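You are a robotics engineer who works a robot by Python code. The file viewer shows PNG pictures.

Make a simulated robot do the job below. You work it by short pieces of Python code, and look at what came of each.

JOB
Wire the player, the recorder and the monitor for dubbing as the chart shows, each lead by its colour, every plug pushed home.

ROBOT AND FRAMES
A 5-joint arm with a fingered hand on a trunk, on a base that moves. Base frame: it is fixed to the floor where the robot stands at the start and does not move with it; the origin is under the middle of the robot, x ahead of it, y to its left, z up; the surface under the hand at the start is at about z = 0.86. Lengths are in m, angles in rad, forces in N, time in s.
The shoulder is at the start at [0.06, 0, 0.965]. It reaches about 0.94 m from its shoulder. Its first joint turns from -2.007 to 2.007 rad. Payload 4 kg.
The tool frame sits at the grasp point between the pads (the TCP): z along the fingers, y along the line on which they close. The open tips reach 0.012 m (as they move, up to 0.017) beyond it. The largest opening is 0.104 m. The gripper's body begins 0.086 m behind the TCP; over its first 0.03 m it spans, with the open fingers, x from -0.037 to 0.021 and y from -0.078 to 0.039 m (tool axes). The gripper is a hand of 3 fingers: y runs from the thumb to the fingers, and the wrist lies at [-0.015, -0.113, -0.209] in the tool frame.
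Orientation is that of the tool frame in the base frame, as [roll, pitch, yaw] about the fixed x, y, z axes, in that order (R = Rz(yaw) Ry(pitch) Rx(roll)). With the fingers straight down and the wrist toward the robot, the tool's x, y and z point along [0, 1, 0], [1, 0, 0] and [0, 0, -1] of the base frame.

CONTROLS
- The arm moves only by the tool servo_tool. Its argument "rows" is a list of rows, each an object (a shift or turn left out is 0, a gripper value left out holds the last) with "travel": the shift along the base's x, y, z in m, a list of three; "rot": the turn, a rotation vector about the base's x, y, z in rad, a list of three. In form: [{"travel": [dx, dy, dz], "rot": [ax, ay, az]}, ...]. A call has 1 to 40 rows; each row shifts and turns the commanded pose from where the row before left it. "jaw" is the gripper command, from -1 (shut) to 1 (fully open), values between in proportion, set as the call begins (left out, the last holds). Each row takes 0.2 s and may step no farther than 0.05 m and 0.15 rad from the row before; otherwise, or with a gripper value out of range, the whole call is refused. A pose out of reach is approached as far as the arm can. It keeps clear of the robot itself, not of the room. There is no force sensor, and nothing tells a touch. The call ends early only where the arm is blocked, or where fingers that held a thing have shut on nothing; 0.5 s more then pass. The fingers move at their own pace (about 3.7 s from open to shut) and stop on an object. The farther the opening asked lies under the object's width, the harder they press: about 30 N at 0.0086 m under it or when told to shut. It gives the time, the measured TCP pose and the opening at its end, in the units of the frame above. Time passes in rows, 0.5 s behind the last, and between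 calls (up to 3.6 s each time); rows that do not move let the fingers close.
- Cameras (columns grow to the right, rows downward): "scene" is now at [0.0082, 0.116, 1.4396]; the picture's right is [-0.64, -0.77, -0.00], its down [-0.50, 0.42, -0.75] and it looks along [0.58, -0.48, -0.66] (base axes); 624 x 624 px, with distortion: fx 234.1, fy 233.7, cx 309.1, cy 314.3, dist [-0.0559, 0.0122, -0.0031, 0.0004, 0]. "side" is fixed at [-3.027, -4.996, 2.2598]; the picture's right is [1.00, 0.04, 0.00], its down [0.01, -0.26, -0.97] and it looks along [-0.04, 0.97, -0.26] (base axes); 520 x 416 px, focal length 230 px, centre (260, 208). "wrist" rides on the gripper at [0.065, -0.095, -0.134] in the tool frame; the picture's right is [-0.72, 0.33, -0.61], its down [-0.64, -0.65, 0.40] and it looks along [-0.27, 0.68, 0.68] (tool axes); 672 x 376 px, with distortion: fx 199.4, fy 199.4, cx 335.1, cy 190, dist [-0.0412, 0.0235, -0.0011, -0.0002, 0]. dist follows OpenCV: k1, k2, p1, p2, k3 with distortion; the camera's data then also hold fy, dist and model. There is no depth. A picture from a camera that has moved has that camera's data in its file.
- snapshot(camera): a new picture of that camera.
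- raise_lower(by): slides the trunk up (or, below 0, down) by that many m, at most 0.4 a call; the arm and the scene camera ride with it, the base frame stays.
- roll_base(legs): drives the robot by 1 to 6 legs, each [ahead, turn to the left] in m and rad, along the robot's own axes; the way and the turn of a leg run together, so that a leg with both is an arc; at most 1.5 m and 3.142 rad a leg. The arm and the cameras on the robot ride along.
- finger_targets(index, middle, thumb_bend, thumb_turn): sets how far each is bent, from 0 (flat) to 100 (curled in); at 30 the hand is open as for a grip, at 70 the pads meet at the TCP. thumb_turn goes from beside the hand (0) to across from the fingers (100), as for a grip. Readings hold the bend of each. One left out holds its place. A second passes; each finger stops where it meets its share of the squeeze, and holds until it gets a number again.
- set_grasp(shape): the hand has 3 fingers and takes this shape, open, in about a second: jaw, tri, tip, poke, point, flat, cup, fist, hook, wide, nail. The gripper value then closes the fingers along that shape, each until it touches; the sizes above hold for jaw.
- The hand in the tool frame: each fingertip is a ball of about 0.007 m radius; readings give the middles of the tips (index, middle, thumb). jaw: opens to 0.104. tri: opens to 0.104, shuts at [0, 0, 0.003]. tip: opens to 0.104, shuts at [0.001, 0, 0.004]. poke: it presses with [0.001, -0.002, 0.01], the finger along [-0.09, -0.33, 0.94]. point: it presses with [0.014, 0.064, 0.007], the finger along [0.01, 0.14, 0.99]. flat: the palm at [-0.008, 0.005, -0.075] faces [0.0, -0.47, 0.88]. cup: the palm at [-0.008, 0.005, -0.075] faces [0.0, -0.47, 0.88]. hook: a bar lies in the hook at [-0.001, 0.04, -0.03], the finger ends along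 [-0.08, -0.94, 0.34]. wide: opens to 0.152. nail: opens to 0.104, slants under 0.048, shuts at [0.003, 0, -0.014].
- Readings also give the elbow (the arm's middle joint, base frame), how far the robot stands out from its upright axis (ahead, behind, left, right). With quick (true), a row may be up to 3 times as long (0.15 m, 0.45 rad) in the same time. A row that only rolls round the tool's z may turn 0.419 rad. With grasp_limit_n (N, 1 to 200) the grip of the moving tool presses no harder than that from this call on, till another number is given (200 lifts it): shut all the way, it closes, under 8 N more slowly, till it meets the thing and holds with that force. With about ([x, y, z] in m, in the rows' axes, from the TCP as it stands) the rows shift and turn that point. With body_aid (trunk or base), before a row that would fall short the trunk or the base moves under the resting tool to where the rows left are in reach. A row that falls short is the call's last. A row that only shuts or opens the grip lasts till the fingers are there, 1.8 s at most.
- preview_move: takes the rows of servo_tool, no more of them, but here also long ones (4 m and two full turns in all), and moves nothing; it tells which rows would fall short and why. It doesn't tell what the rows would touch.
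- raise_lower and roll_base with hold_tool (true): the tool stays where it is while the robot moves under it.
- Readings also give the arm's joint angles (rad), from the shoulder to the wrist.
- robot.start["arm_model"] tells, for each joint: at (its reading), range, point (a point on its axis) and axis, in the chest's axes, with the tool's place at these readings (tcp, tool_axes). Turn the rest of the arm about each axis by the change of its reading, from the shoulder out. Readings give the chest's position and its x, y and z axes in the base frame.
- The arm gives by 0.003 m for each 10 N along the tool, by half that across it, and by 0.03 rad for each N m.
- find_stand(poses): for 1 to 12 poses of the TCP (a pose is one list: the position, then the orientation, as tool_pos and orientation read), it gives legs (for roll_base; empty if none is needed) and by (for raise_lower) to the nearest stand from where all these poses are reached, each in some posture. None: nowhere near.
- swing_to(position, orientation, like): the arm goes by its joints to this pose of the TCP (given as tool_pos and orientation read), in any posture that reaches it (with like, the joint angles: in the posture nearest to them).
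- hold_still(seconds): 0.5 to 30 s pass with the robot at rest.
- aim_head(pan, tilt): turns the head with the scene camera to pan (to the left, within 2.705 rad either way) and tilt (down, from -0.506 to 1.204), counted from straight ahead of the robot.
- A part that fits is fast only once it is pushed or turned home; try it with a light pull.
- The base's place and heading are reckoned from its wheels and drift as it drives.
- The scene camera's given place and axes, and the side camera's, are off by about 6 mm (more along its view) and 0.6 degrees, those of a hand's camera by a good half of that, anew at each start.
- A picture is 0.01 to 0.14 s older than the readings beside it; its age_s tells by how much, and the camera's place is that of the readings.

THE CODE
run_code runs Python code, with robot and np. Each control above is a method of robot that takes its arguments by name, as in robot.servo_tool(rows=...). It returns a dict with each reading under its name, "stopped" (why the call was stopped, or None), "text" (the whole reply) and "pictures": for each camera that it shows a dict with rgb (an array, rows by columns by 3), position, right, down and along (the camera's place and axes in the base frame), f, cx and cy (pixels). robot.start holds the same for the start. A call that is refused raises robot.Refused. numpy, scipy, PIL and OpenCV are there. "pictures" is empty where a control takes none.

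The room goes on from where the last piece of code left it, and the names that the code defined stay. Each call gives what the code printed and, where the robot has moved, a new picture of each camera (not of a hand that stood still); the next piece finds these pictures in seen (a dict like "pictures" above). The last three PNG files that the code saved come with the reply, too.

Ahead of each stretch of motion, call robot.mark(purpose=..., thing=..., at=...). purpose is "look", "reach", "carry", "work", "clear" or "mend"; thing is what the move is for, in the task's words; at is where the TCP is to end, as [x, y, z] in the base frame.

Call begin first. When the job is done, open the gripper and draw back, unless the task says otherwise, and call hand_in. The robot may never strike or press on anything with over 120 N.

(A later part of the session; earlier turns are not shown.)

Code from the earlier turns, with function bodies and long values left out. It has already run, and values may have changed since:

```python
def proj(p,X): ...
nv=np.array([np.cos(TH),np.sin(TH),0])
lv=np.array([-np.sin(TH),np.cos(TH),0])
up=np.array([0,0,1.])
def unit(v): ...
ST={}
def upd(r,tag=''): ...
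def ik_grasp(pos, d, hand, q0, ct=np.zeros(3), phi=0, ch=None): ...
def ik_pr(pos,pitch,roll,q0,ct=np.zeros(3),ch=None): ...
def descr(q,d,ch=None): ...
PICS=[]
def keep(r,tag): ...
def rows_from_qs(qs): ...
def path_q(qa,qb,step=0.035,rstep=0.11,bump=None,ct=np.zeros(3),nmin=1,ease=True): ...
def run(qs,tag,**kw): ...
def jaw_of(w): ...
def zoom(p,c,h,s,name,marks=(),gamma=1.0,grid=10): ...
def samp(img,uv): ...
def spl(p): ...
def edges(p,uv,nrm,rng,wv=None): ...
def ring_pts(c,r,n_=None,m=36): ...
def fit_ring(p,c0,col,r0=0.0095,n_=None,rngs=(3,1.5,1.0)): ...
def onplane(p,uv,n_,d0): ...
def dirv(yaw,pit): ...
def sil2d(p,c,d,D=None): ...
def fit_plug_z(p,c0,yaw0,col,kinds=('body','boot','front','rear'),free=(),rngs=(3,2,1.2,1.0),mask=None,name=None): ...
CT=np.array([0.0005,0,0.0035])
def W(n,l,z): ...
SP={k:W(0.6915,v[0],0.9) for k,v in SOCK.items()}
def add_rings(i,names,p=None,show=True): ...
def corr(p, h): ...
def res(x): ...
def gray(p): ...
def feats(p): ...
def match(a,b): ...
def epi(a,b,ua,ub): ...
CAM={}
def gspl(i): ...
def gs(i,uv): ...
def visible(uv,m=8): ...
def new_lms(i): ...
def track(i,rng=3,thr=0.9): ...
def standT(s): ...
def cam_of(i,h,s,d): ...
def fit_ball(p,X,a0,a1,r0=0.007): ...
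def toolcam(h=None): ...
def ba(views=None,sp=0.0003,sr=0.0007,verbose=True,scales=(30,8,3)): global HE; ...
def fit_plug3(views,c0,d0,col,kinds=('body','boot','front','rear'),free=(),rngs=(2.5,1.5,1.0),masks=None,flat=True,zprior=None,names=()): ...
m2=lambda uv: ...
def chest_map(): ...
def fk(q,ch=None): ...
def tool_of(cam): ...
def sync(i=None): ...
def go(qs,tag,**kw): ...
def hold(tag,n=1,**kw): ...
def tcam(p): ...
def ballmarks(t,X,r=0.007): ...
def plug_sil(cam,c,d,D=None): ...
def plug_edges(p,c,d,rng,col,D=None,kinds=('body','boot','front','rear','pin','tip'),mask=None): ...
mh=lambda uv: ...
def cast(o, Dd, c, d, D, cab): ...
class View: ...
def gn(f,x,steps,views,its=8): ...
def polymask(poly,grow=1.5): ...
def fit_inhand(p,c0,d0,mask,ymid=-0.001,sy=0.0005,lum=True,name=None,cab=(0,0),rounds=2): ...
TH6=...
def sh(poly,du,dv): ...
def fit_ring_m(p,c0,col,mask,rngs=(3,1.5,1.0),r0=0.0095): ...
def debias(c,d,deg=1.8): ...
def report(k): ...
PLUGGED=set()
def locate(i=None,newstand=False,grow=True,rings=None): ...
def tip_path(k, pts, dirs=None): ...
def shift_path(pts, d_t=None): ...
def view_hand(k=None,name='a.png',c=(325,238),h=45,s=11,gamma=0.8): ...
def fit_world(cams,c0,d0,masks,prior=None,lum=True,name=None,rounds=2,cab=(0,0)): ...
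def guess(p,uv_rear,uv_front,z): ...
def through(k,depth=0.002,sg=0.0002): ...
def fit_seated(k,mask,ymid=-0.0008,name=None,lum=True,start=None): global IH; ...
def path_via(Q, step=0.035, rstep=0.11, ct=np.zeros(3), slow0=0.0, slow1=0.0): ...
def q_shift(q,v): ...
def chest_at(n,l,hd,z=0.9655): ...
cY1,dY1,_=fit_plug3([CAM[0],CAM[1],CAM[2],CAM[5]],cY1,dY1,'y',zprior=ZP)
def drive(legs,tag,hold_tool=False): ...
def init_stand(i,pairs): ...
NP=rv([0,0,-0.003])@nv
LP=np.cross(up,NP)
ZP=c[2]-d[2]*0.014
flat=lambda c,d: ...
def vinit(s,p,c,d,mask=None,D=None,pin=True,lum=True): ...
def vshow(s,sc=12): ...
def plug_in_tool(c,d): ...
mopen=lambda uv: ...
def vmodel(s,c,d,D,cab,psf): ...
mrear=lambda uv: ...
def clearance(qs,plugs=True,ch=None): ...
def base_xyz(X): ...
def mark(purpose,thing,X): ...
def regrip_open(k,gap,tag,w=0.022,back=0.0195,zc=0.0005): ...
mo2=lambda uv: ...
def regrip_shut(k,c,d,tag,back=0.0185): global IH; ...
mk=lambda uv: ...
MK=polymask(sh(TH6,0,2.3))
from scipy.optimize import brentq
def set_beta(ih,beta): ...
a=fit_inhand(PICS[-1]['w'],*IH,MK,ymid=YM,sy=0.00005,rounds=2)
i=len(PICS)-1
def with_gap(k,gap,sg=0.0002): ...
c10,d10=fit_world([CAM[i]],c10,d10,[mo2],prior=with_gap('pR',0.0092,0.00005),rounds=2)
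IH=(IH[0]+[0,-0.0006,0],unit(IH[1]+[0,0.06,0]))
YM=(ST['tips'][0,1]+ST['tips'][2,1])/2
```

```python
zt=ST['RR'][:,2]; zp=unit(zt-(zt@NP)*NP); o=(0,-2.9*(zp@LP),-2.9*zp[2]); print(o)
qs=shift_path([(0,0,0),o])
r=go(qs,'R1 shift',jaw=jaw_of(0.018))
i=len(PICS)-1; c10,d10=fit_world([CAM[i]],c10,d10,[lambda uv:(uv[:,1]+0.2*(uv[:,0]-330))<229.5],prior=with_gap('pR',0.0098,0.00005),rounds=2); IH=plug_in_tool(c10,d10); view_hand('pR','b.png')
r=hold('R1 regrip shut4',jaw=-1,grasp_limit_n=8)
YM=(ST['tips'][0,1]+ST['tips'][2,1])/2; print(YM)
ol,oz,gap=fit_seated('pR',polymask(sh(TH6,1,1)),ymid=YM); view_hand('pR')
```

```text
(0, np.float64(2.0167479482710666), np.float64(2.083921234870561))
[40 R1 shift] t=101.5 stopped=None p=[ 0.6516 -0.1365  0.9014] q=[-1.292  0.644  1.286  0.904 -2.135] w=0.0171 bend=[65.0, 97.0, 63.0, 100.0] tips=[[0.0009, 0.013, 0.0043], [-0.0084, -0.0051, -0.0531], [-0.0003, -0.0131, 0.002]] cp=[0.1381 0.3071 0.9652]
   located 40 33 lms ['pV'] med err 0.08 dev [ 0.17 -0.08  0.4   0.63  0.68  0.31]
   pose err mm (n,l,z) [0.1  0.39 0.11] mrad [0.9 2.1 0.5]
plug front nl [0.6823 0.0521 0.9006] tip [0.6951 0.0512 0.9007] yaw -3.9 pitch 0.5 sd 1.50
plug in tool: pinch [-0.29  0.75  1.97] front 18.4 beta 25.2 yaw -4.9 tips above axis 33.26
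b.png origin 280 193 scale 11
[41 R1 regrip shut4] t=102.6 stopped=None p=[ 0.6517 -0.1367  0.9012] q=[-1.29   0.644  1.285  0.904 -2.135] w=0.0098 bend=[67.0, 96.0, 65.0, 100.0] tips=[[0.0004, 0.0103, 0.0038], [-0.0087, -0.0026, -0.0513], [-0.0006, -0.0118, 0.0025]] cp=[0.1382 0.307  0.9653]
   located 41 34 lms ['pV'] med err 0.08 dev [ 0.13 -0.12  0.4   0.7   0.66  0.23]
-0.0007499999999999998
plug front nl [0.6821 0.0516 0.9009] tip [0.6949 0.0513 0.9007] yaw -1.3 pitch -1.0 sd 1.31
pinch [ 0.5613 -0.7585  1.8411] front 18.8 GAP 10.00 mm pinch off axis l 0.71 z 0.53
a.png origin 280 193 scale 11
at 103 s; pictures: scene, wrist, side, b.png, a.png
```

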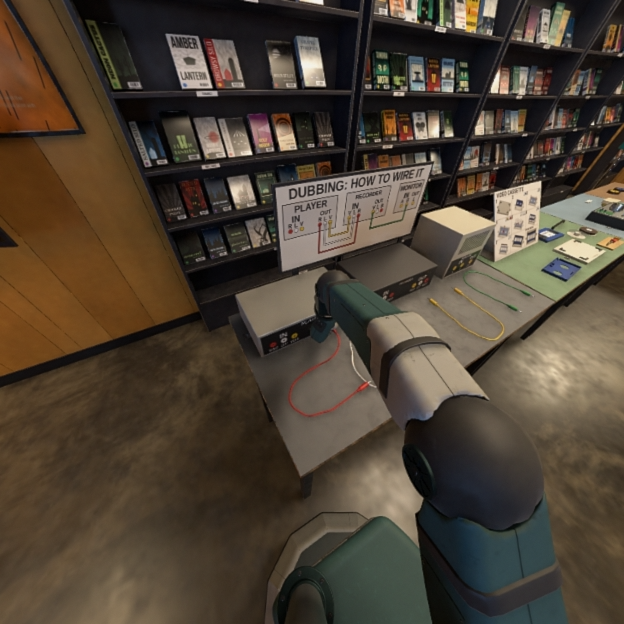

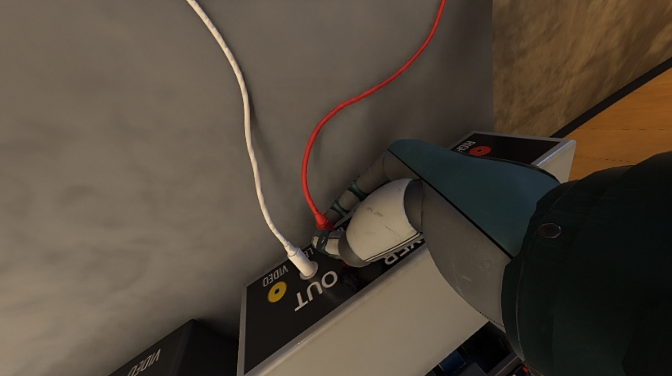

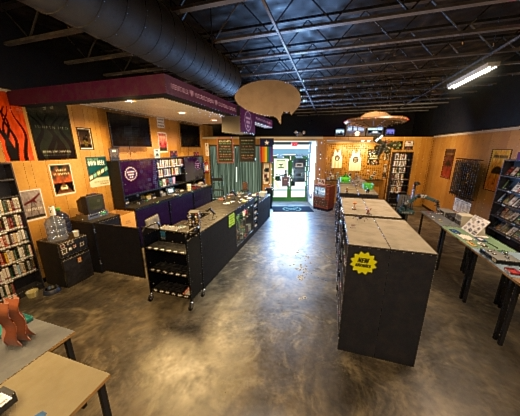

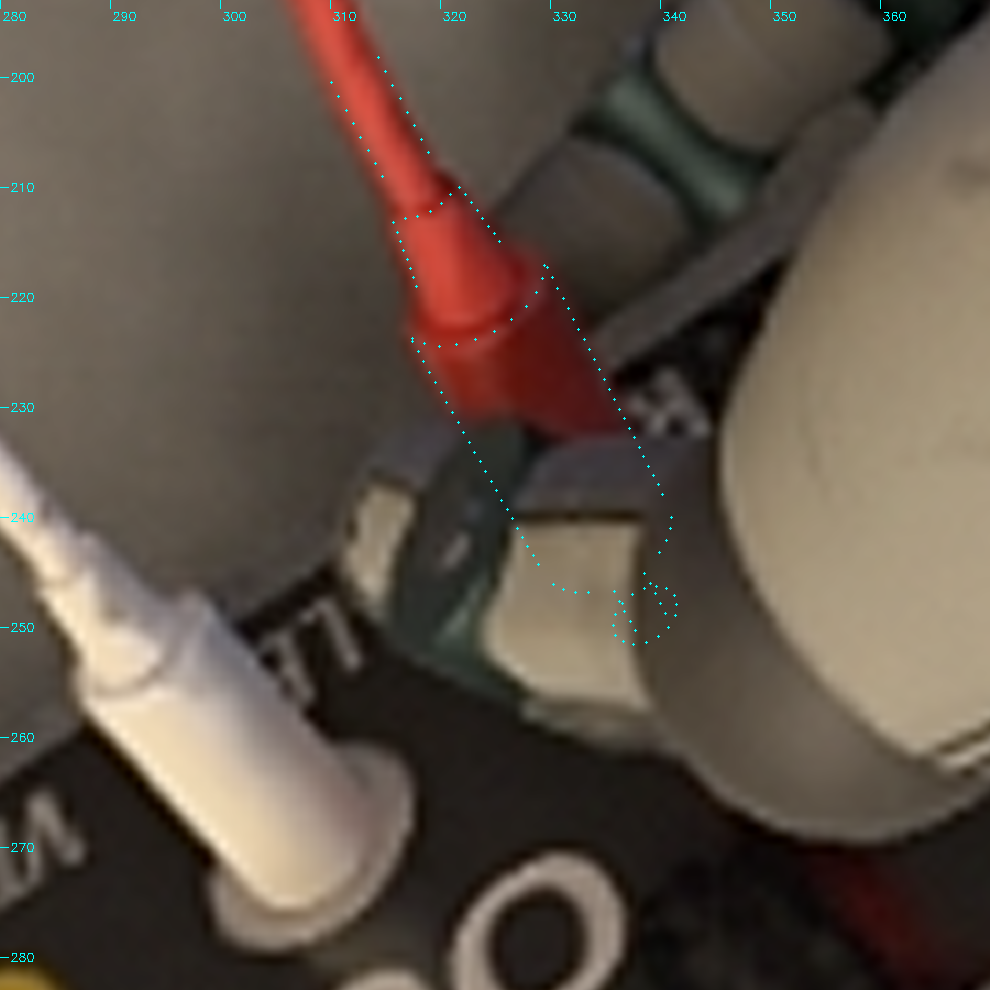

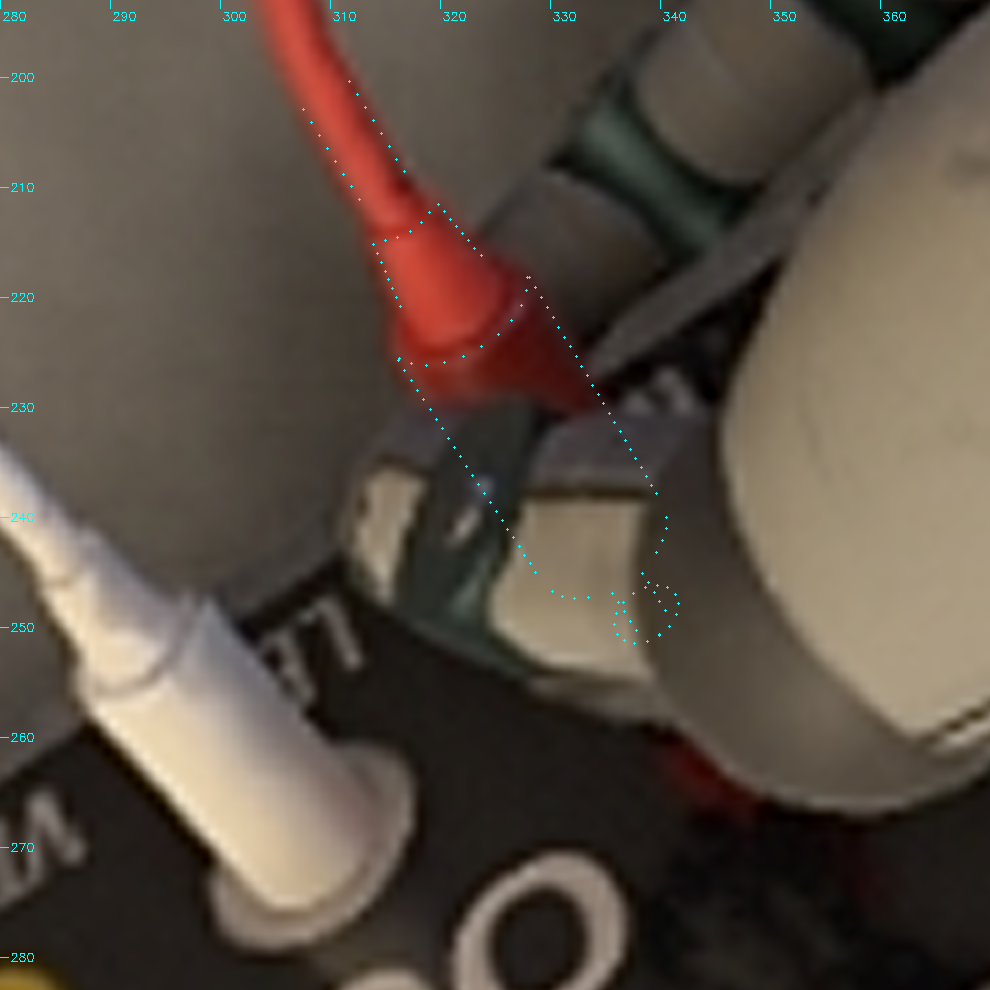

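```python
r=go(shift_path([(0.5,-0.3,-0.2),(1.5,-0.5,-0.4),(3,-0.5,-0.4),(4.5,-0.5,-0.4),(6,-0.5,-0.4),(7.5,-0.5,-0.4)]),'R1 push',grasp_limit_n=16); report('pR'); view_hand('pR')
IH=(IH[0]-IH[1]*0.001,IH[1])
ol,oz,gap=fit_seated('pR',polymask(sh(TH6,1,0)),ymid=YM)
```

```text
[42 R1 push] t=104.1 stopped=None p=[ 0.6582 -0.1389  0.9018] q=[-1.292  0.667  1.25   0.922 -2.133] w=0.0067 bend=[67.0, 100.0, 66.0, 100.0] tips=[[0.0016, 0.0085, 0.0038], [-0.0088, -0.0028, -0.0581], [0.0005, -0.0106, 0.0026]] cp=[0.1376 0.3084 0.9654]
   located 42 36 lms ['pV'] med err 0.10 dev [-0.85 -0.01 -0.08  0.76  0.28 -0.75]
   pose err mm (n,l,z) [-2.44 -0.21 -0.2 ] mrad [ 1.7  2.5 -1.6]
tip rel pR: n 7.84 l -0.79 z -0.70 mm; yaw -1.4 pitch -1.2 deg
a.png origin 280 193 scale 11
plug front nl [0.686  0.0513 0.9006] tip [0.6988 0.0513 0.9007] yaw -0.1 pitch 0.4 sd 1.38
pinch [ 0.6172 -0.6599  1.8865] front 17.7 GAP 6.10 mm pinch off axis l 0.02 z -0.18
at 104 s; pictures: scene, wrist, side, a.png
```

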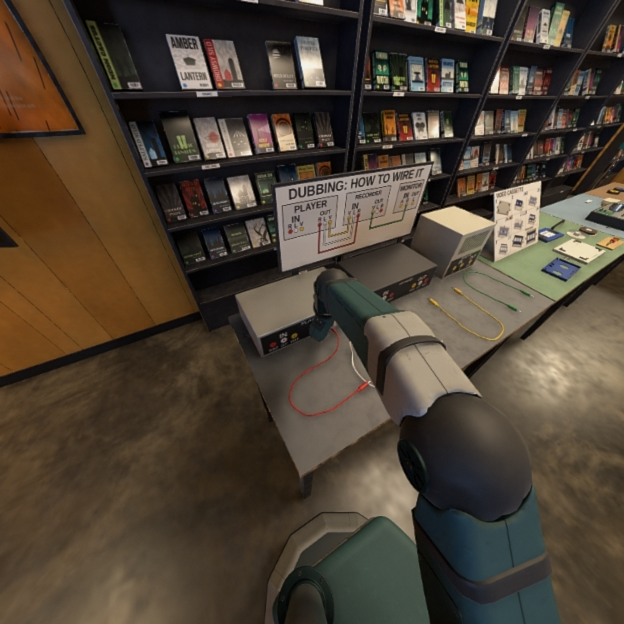

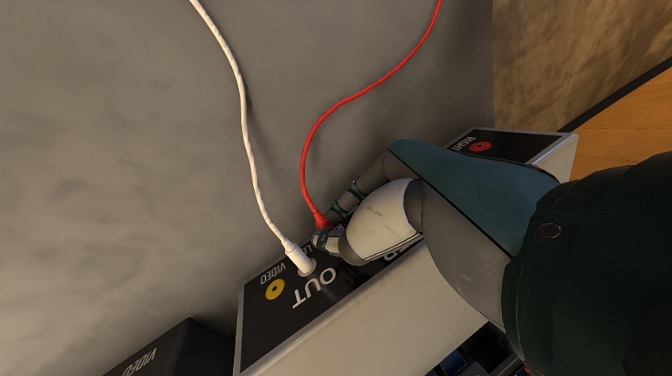

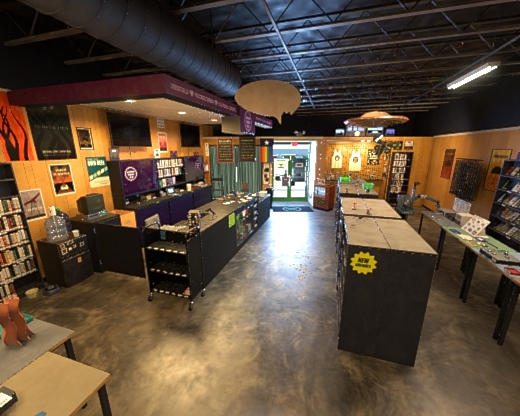

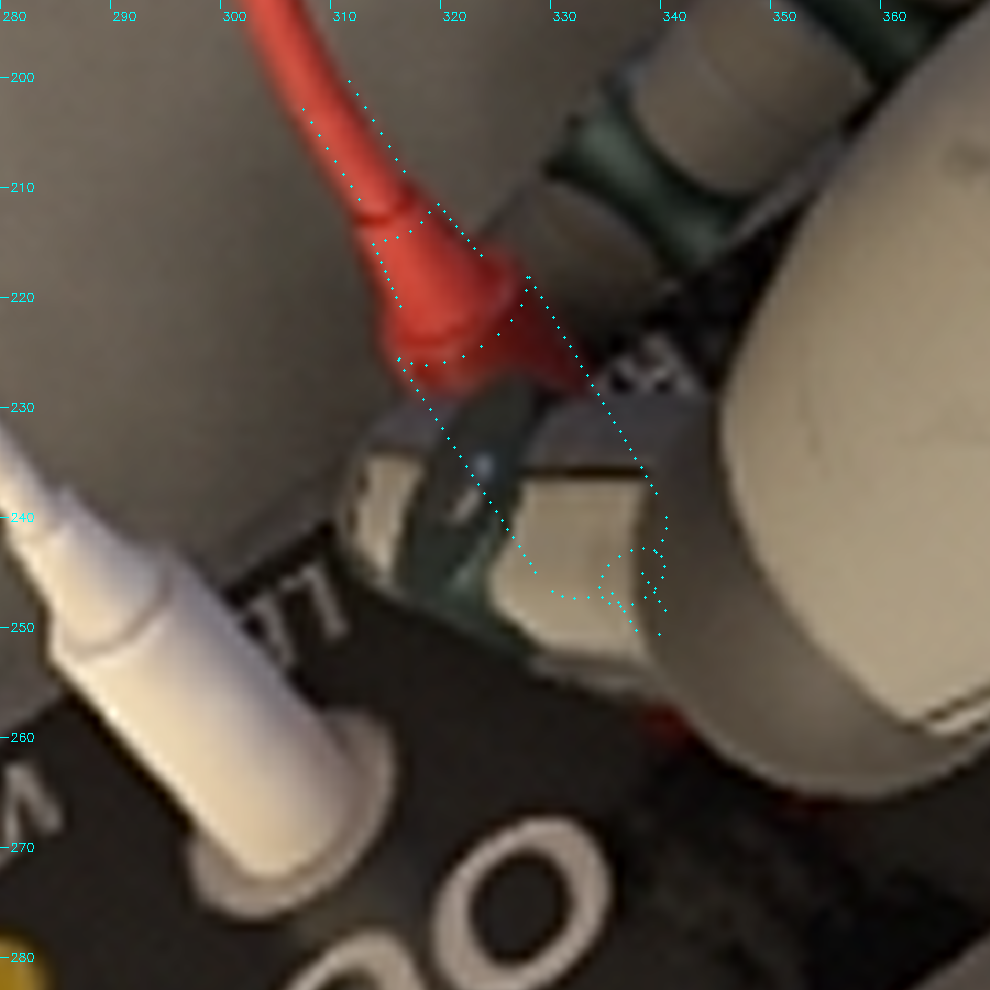

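```python
r=go(shift_path([(a,0,0.1) for a in np.linspace(1.5,gap+1.2+2.5,6)]),'R1 home',grasp_limit_n=22); report('pR'); view_hand('pR')
ol,oz,gap=fit_seated('pR',polymask(sh(TH6,1,0)),ymid=YM)
```

```text
[43 R1 home] t=105.4 stopped=None p=[ 0.664  -0.1402  0.9015] q=[-1.295  0.693  1.206  0.942 -2.128] w=0.0058 bend=[67.0, 100.0, 66.0, 100.0] tips=[[0.0016, 0.0085, 0.0038], [-0.0092, -0.0018, -0.0588], [0.0015, -0.0114, 0.0021]] cp=[0.1383 0.3072 0.9647]
   located 43 40 lms ['pIR', 'pV'] med err 0.14 dev [-0.93  0.38  1.05  0.05 -0.06 -0.23]
   pose err mm (n,l,z) [-2.97  0.25  0.17] mrad [ 0.4  0.4 -1.2]
tip rel pR: n 13.53 l 0.20 z 0.30 mm; yaw -0.1 pitch 0.4 deg
a.png origin 280 193 scale 11
plug front nl [0.6914 0.0513 0.9007] tip [0.7042 0.0511 0.9006] yaw -1.1 pitch -0.7 sd 1.56
pinch [ 0.5195 -0.676   1.728 ] front 16.2 GAP 0.67 mm pinch off axis l 0.38 z 0.23
at 105 s; pictures: scene, wrist, side, a.png
```

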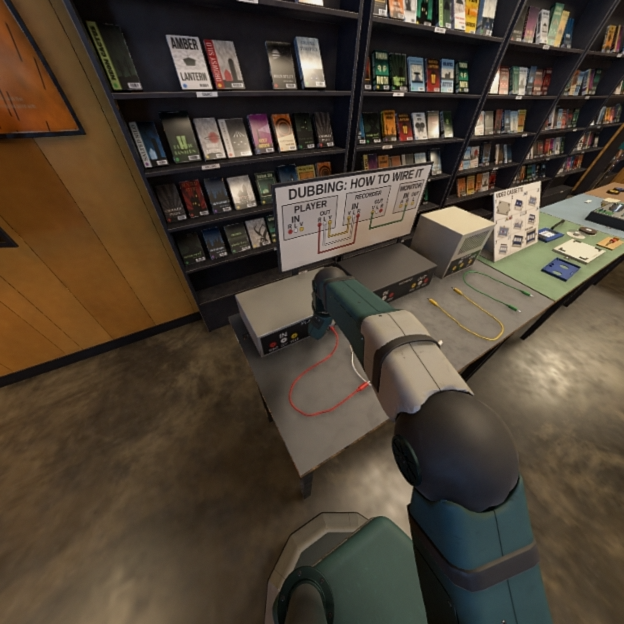

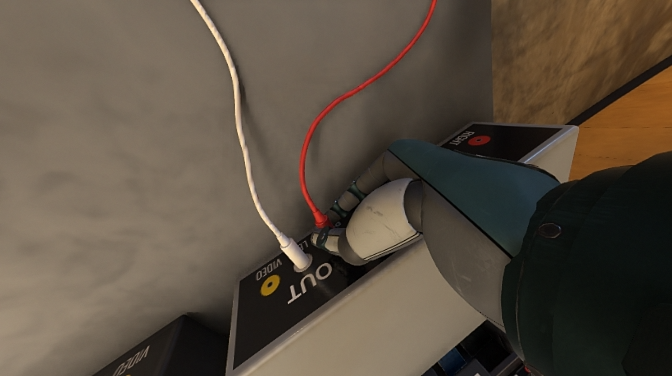

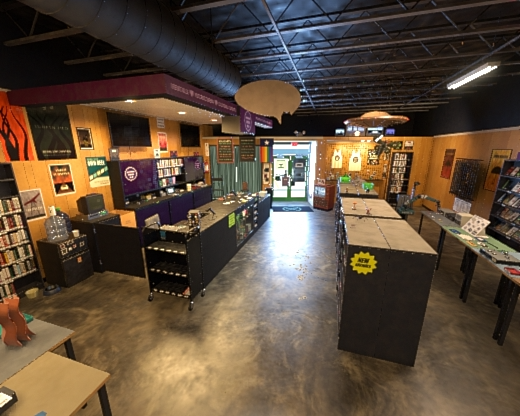

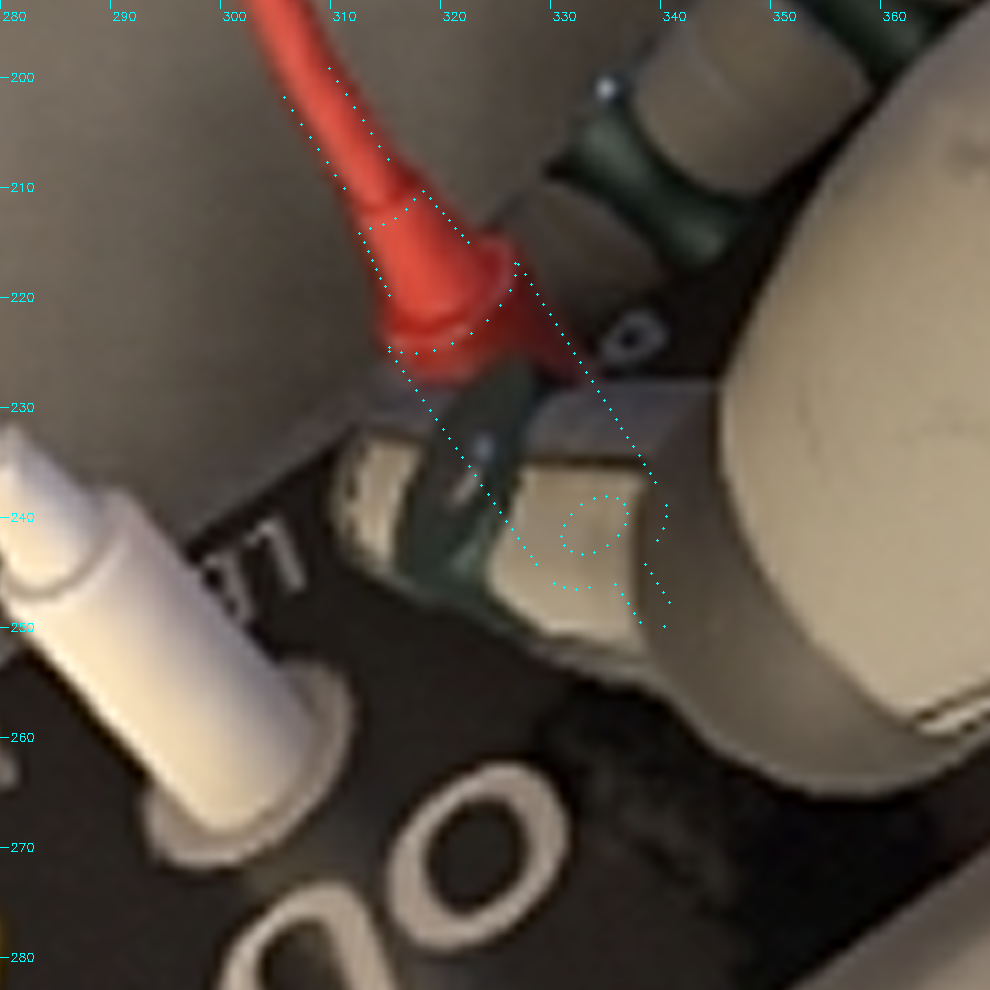

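```python
r=go(shift_path([(1.2,0,0),(2.4,0,0),(3.6,0,0)]),'R1 home2',grasp_limit_n=30); report('pR'); view_hand('pR')
ol,oz,gap=fit_seated('pR',polymask(sh(TH6,1,0)),ymid=YM)
def seat_gap(i,k,mask=None,name=None,g0=-0.001):
    th=through(k); c,d=fit_world([CAM[i]],SP[k]-NP*g0,NP,[mask],prior=lambda c,d:th(c,d)+[d[2]/0.001,d@LP/0.002],name=name); print(k,'seated gap %.2f mm'%((SP[k]-c)@NP*1e3))
def rear_mask(i,k):
    a,b=proj(CAM[i],[SP[k]-NP*0.028,SP[k]-NP*0.012]); return lambda uv:(uv-b)@(b-a)<0
i=len(PICS)-1; seat_gap(i,'pL',rear_mask(i,'pL')); seat_gap(i,'pR',polymask(sh(TH6,1,0)))
```

```text
[44 R1 home2] t=106.4 stopped=None p=[ 0.6662 -0.1407  0.9009] q=[-1.297  0.702  1.19   0.951 -2.124] w=0.0056 bend=[68.0, 100.0, 66.0, 100.0] tips=[[0.0016, 0.0084, 0.004], [-0.0092, -0.0018, -0.0588], [0.003, -0.0111, 0.0026]] cp=[0.1367 0.3084 0.9653]
   located 44 42 lms ['pIR', 'pV'] med err 0.15 dev [-0.19 -0.17  0.07 -0.05 -0.5  -0.61]
   pose err mm (n,l,z) [-2.1  -0.07 -0.03] mrad [ 1.7  1.  -1.3]
tip rel pR: n 13.62 l -0.31 z -0.19 mm; yaw -1.2 pitch -0.8 deg
a.png origin 280 193 scale 11
plug front nl [0.6916 0.0513 0.9007] tip [0.7044 0.0511 0.9005] yaw -0.9 pitch -0.8 sd 1.46
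pinch [ 0.5248 -0.7303  1.7223] front 15.0 GAP 0.44 mm pinch off axis l 0.26 z 0.24
plug front nl [0.6919 0.0174 0.9007] tip [0.7047 0.0174 0.9007] yaw 0.1 pitch -0.0 sd 1.76
pL seated gap 0.11 mm
plug front nl [0.692  0.0514 0.9007] tip [0.7048 0.0514 0.9007] yaw -0.3 pitch 0.0 sd 1.72
pR seated gap 0.09 mm
at 106 s; pictures: scene, wrist, side, a.png
```

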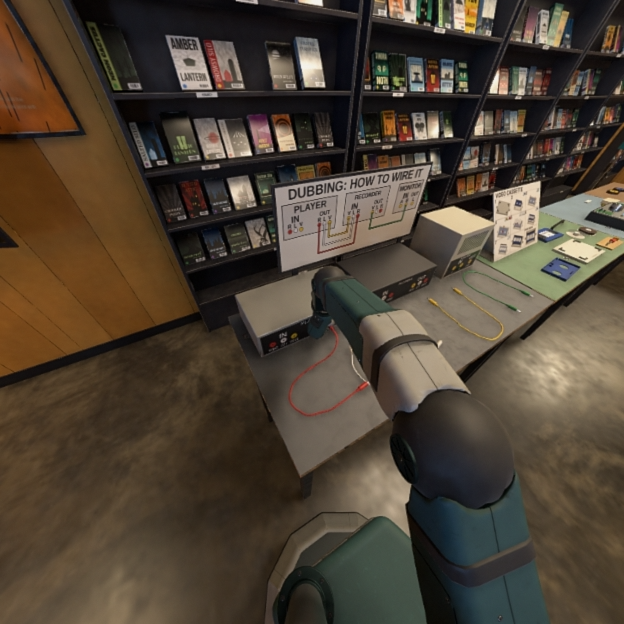

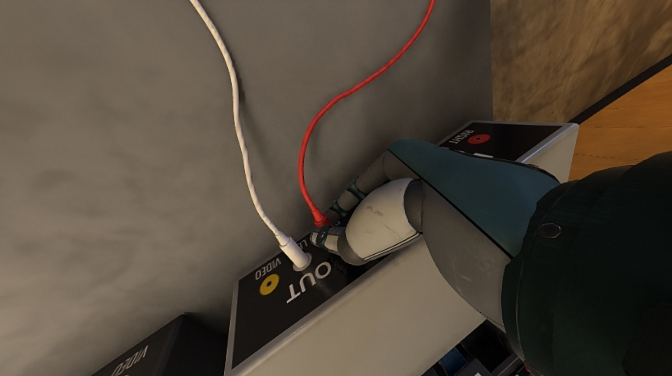

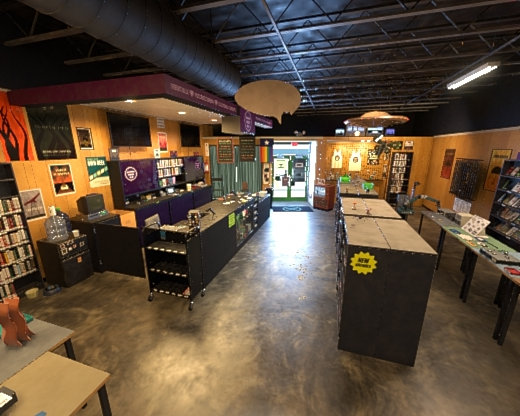

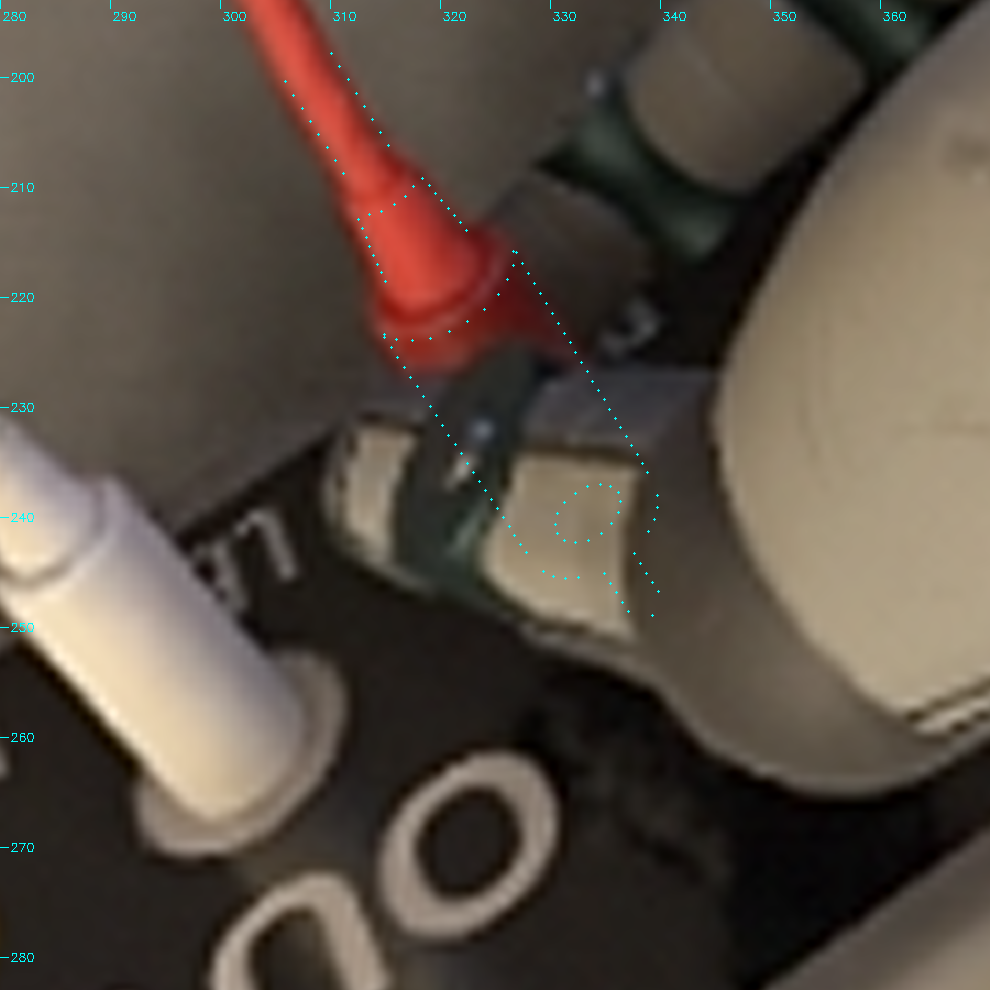

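```python
def pull_test(k,lag,tag,mask):
    r=go(shift_path([(-lag*0.5,0,0),(-lag*0.85,0,0),(-lag,0,0),(-lag-1.2,0,0),(-lag-2.4,0,0)]),tag,grasp_limit_n=3)
    seat_gap(len(PICS)-1,k,mask,g0=0); PLUGGED.add(k)
pull_test('pR',8.5,'R1 pull',polymask(sh(TH6,1,2)))
cY1,dY1=fit_world([CAM[0],CAM[1],CAM[2],CAM[5]],cY1,dY1,[None]*4,prior=flat)
G=cY1-dY1*0.018; G[2]=ZP+0.012
q3,e=ik_grasp(G,dY1,1,np.array([-0.68,1,0.9,0.3,0.95]),ct=CT); print(e,descr(q3,dY1))
qa=ST['qc']; zt=ST['RR'][:,2]; q1=q_shift(qa,-zt*0.025-NP*0.003); q2=q_shift(q3,up*0.03-nv*0.005+lv*0.008)
qm=0.6*q1+0.4*q2; qm,e=ik_pr(W(0.6,-0.08,0.975),qm[1:4].sum(),qm[4],qm)
qs=path_via([qa,q1,qm,q2,q3],step=0.04,rstep=0.13,slow0=2.5,slow1=1.5); clearance(qs); print(robot.preview_move(rows=rows_from_qs(qs))['text'])
```

```text
[45 R1 pull] t=107.9 stopped=None p=[ 0.663  -0.1403  0.9028] q=[-1.293  0.677  1.23   0.925 -2.128] w=0.0073 bend=[67.0, 99.0, 66.0, 100.0] tips=[[0.0013, 0.01, 0.0045], [-0.0087, -0.0044, -0.056], [0.001, -0.0124, 0.003]] cp=[0.1388 0.3077 0.9645]
   located 45 40 lms ['pIR', 'pV'] med err 0.12 dev [ 0.42  1.41  0.21 -3.18  0.35  1.03]
   pose err mm (n,l,z) [7.88 0.16 0.15] mrad [-4.6 -7.3  1.5]
plug front nl [0.6923 0.0513 0.9007] tip [0.7051 0.0513 0.9007] yaw -0.0 pitch 0.0 sd 1.45
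pR seated gap -0.18 mm
plug front nl [ 0.6251 -0.3635  0.8665] tip [ 0.6379 -0.3639  0.8665] yaw -1.4 pitch -0.0 sd 1.78
5.436733063746146e-09 q=[-0.678  1.067  0.79   0.371  0.95 ] beta=40.1 phi=-0.0 cam=[ 0.5706 -0.267   1.0252]
clear mm: {'player': (9, 't0', 0), 'table': (22, 'i1', 41), 'pL': (13, 't0', 0), 'pR': (-4, 't0', 0)} rows 41
Traceback (most recent call last):
  File "code72", line 11, in <module>
    qs=path_via([qa,q1,qm,q2,q3],step=0.04,rstep=0.13,slow0=2.5,slow1=1.5); clearance(qs); print(robot.preview_move(rows=rows_from_qs(qs))['text'])
                                                                                                 ~~~~~~~~~~~~~~~~~~^^^^^^^^^^^^^^^^^^^^^^^
Refused: the rows must be a list of 1 to 40 entries
at 108 s; pictures: scene, wrist, side
```

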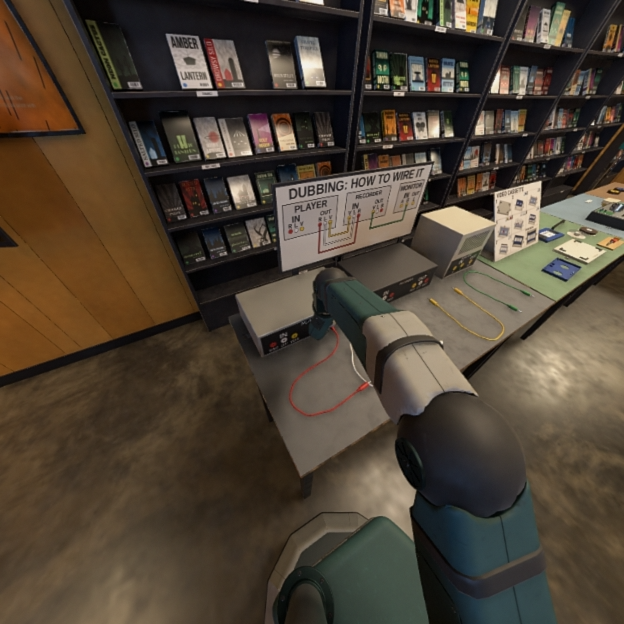

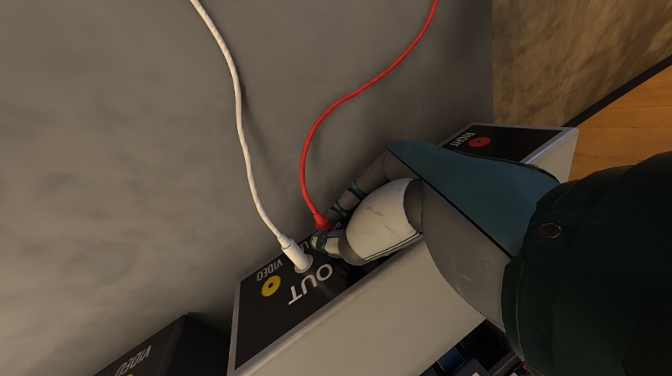

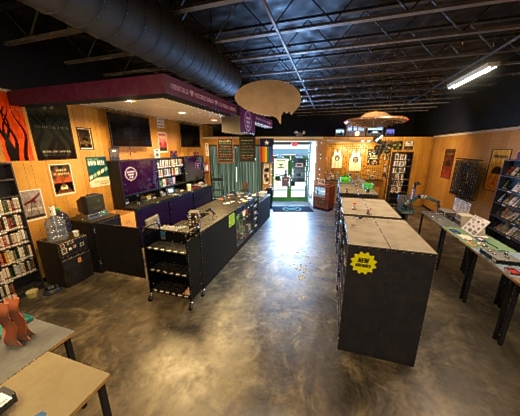

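```python
mark('clear','red plug',fk(qs[14])[0])
r=go([qa,qa]+qs[:15],'R1 clear',jaw=jaw_of(0.026),grasp_limit_n=20)
G[2]=ZP+0.014; q3,e=ik_grasp(G,dY1,1,q3,ct=CT); q2=q_shift(q3,up*0.03-nv*0.005+lv*0.008)
qs=path_via([ST['qc'],qm,q2,q3],step=0.04,rstep=0.13,slow1=1.5); clearance(qs)
mark('reach','yellow lead, first plug',cY1-dY1*0.018)
r=go(qs,'Y1 low')
i=len(PICS)-1; IH=plug_in_tool(cY1,dY1); view_hand(c=(320,220))
zoom(PICS[-1]['s'],(420,295),35,12,'b.png',gamma=0.7);
```

```text
[46 R1 clear] t=112.4 stopped=None p=[ 0.5821 -0.2     0.9674] q=[-1.134  0.534  1.279  0.86  -1.323] w=0.0258 bend=[59.0, 93.0, 60.0, 100.0] tips=[[-0.0001, 0.0203, 0.0041], [-0.0089, -0.004, -0.0474], [-0.0001, -0.0216, 0.003]] cp=[0.1387 0.3078 0.9644]
   located 46 54 lms ['pIV', 'rL', 'rR', 'oV'] med err 0.55 dev [-0.37 -0.77 -0.26 -0.47 -3.04  0.46]
   pose err mm (n,l,z) [-0.57  0.66  0.82] mrad [ 1.1  2.8 -1.6]
clear mm: {'player': (55, 'i2', 0), 'table': (24, 'i1', 28)} rows 28
[47 Y1 low] t=118.5 stopped=None p=[ 0.4765 -0.519   0.8817] q=[-0.679  1.065  0.791  0.377  0.949] w=0.0258 bend=[59.0, 93.0, 60.0, 100.0] tips=[[-0.0001, 0.0203, 0.0041], [-0.0089, -0.004, -0.0474], [-0.0001, -0.0216, 0.003]] cp=[0.1387 0.3076 0.9645]
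   located 47 20 lms ['oV', 'oL', 'oR', 'mA', 'mB', 'mO'] med err 0.15 dev [-0.4  -0.12  0.35  0.42 -0.94 -0.81]
   pose err mm (n,l,z) [-0.82  0.15 -1.21] mrad [ 5.2 -2.3 -1.5]
plug in tool: pinch [-7.67  0.21 13.26] front 18.8 beta 39.9 yaw -0.1 tips above axis 12.79
a.png origin 275 175 scale 11
b.png origin 385 260 scale 12
at 118 s; pictures: scene, wrist, side, a.png, b.png
```

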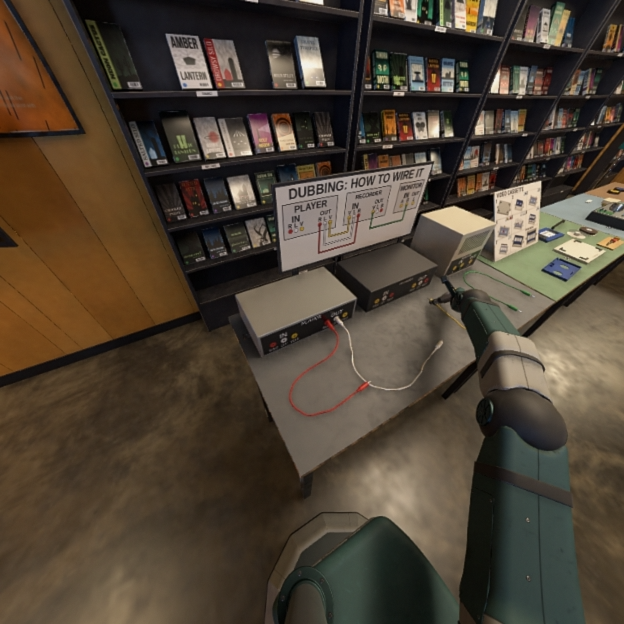

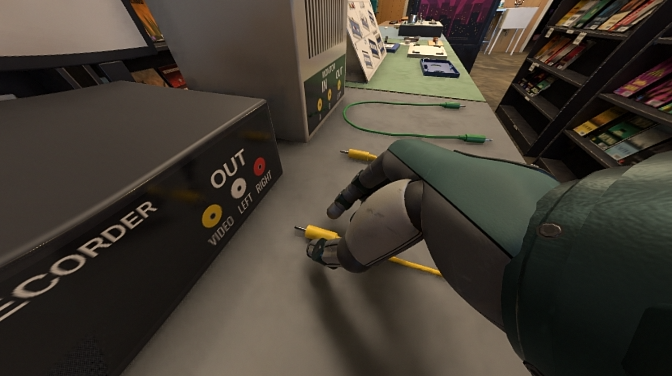

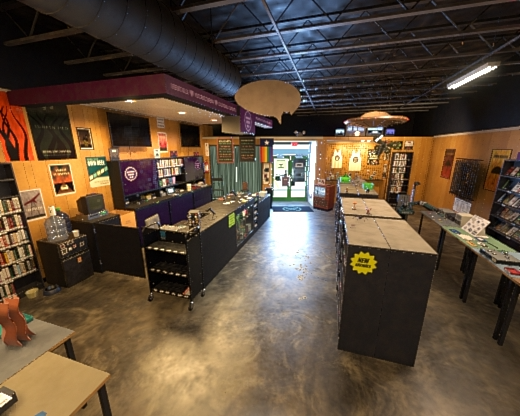

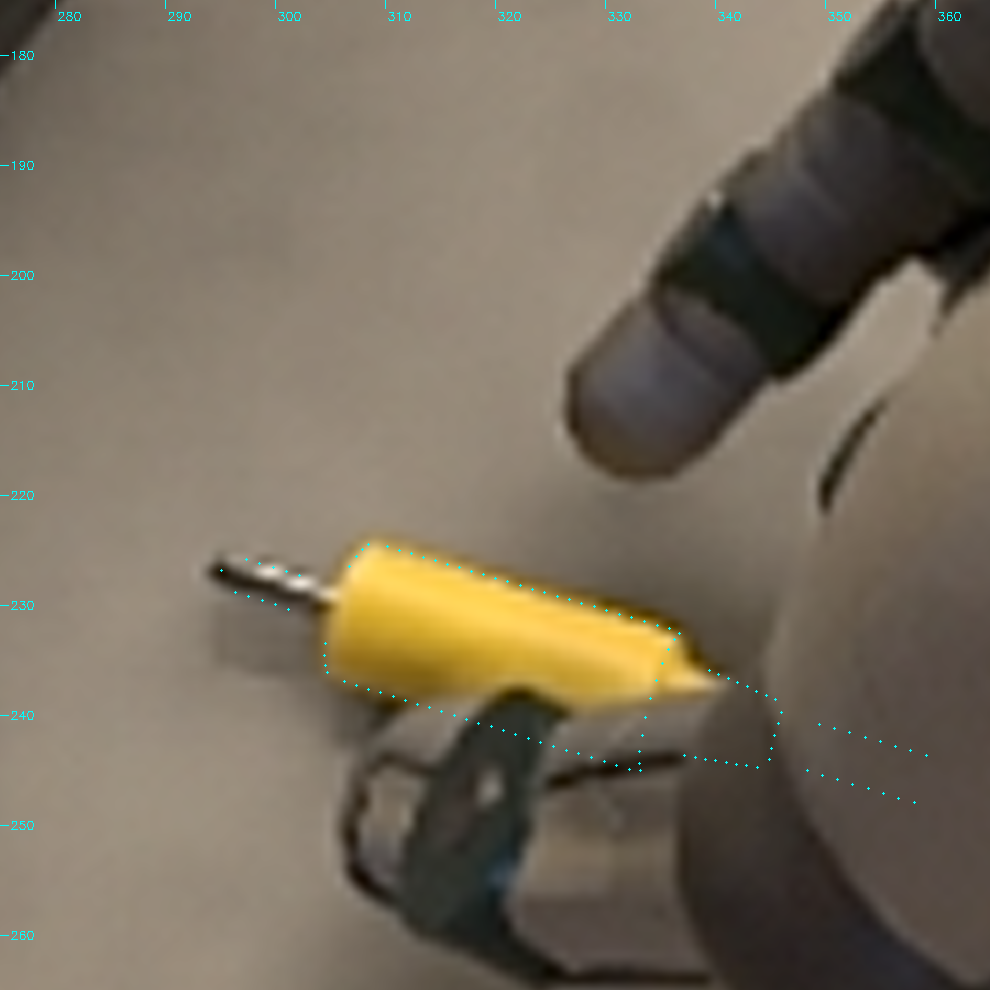

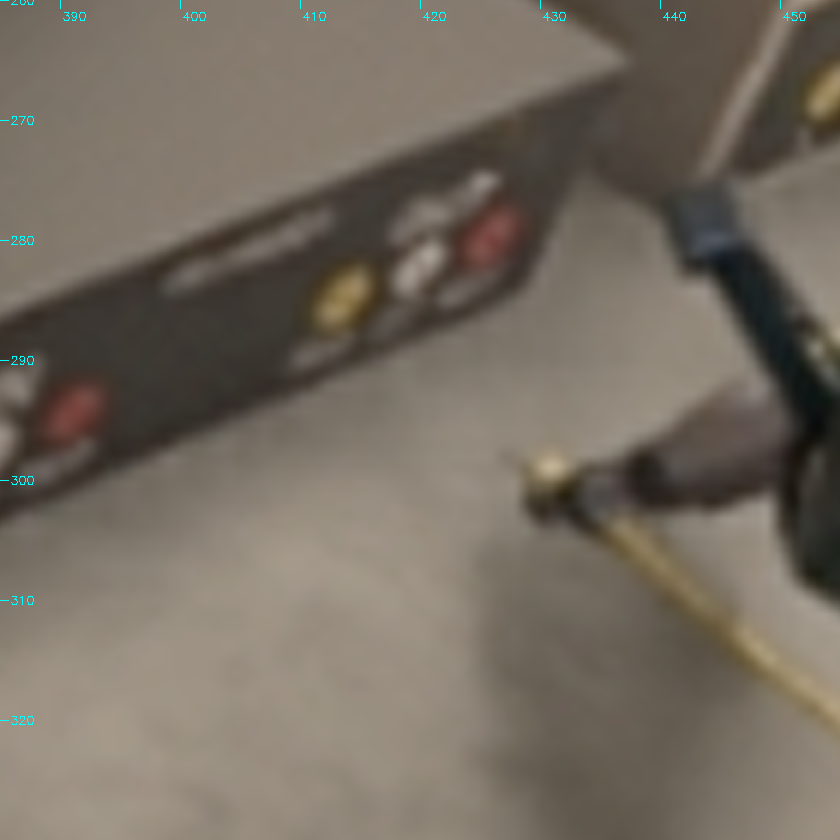

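```python
mopenY=polymask([(305,250),(306.5,243),(311,239.5),(318,238.5),(322,236.5),(327,238.5),(343,236),(347,222),(380,222),(380,280),(305,280)])
cY1,dY1=fit_world([CAM[47]],cY1,dY1,[mopenY],prior=flat,name='b.png'); plug_in_tool(cY1,dY1)
G=cY1-dY1*0.0175; G[2]=ZP+0.0025
q4,e=ik_grasp(G,dY1,1,ST['qc'],ct=CT+[0,-0.0003,0]); qa=ST['qc']
r=go([qa,0.5*qa+0.5*q4,0.15*qa+0.85*q4,q4],'Y1 touch')
cY1,dY1=fit_world([CAM[len(PICS)-1]],cY1,dY1,[mopenY],prior=flat); IH=plug_in_tool(cY1,dY1); view_hand(c=(320,220))
```

```text
plug front nl [ 0.6252 -0.3634  0.8665] tip [ 0.638  -0.3638  0.8665] yaw -1.5 pitch 0.0 sd 1.96
plug in tool: pinch [-7.71  0.08 13.31] front 18.9 beta 39.9 yaw 0.0 tips above axis 12.79
[48 Y1 touch] t=119.2 stopped=None p=[ 0.478  -0.5209  0.8715] q=[-0.679  1.075  0.801  0.346  0.953] w=0.0258 bend=[59.0, 93.0, 60.0, 100.0] tips=[[-0.0001, 0.0203, 0.0041], [-0.0089, -0.004, -0.0474], [-0.0001, -0.0216, 0.003]] cp=[0.1387 0.3076 0.9645]
   located 48 41 lms ['oV', 'oL', 'oR', 'mA', 'mB', 'mO'] med err 0.11 dev [ 0.2  -0.4  -0.16 -0.92  0.71  2.25]
   pose err mm (n,l,z) [-0.23 -0.06  1.24] mrad [ 0.1  0.7 -0.8]
plug front nl [ 0.6253 -0.3635  0.8665] tip [ 0.6381 -0.3638  0.8665] yaw -1.2 pitch 0.0 sd 1.91
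plug in tool: pinch [-1.92 -0.24  6.35] front 17.8 beta 40.3 yaw -0.4 tips above axis 3.74
a.png origin 275 175 scale 11
at 119 s; pictures: scene, wrist, side, b.png, a.png
```

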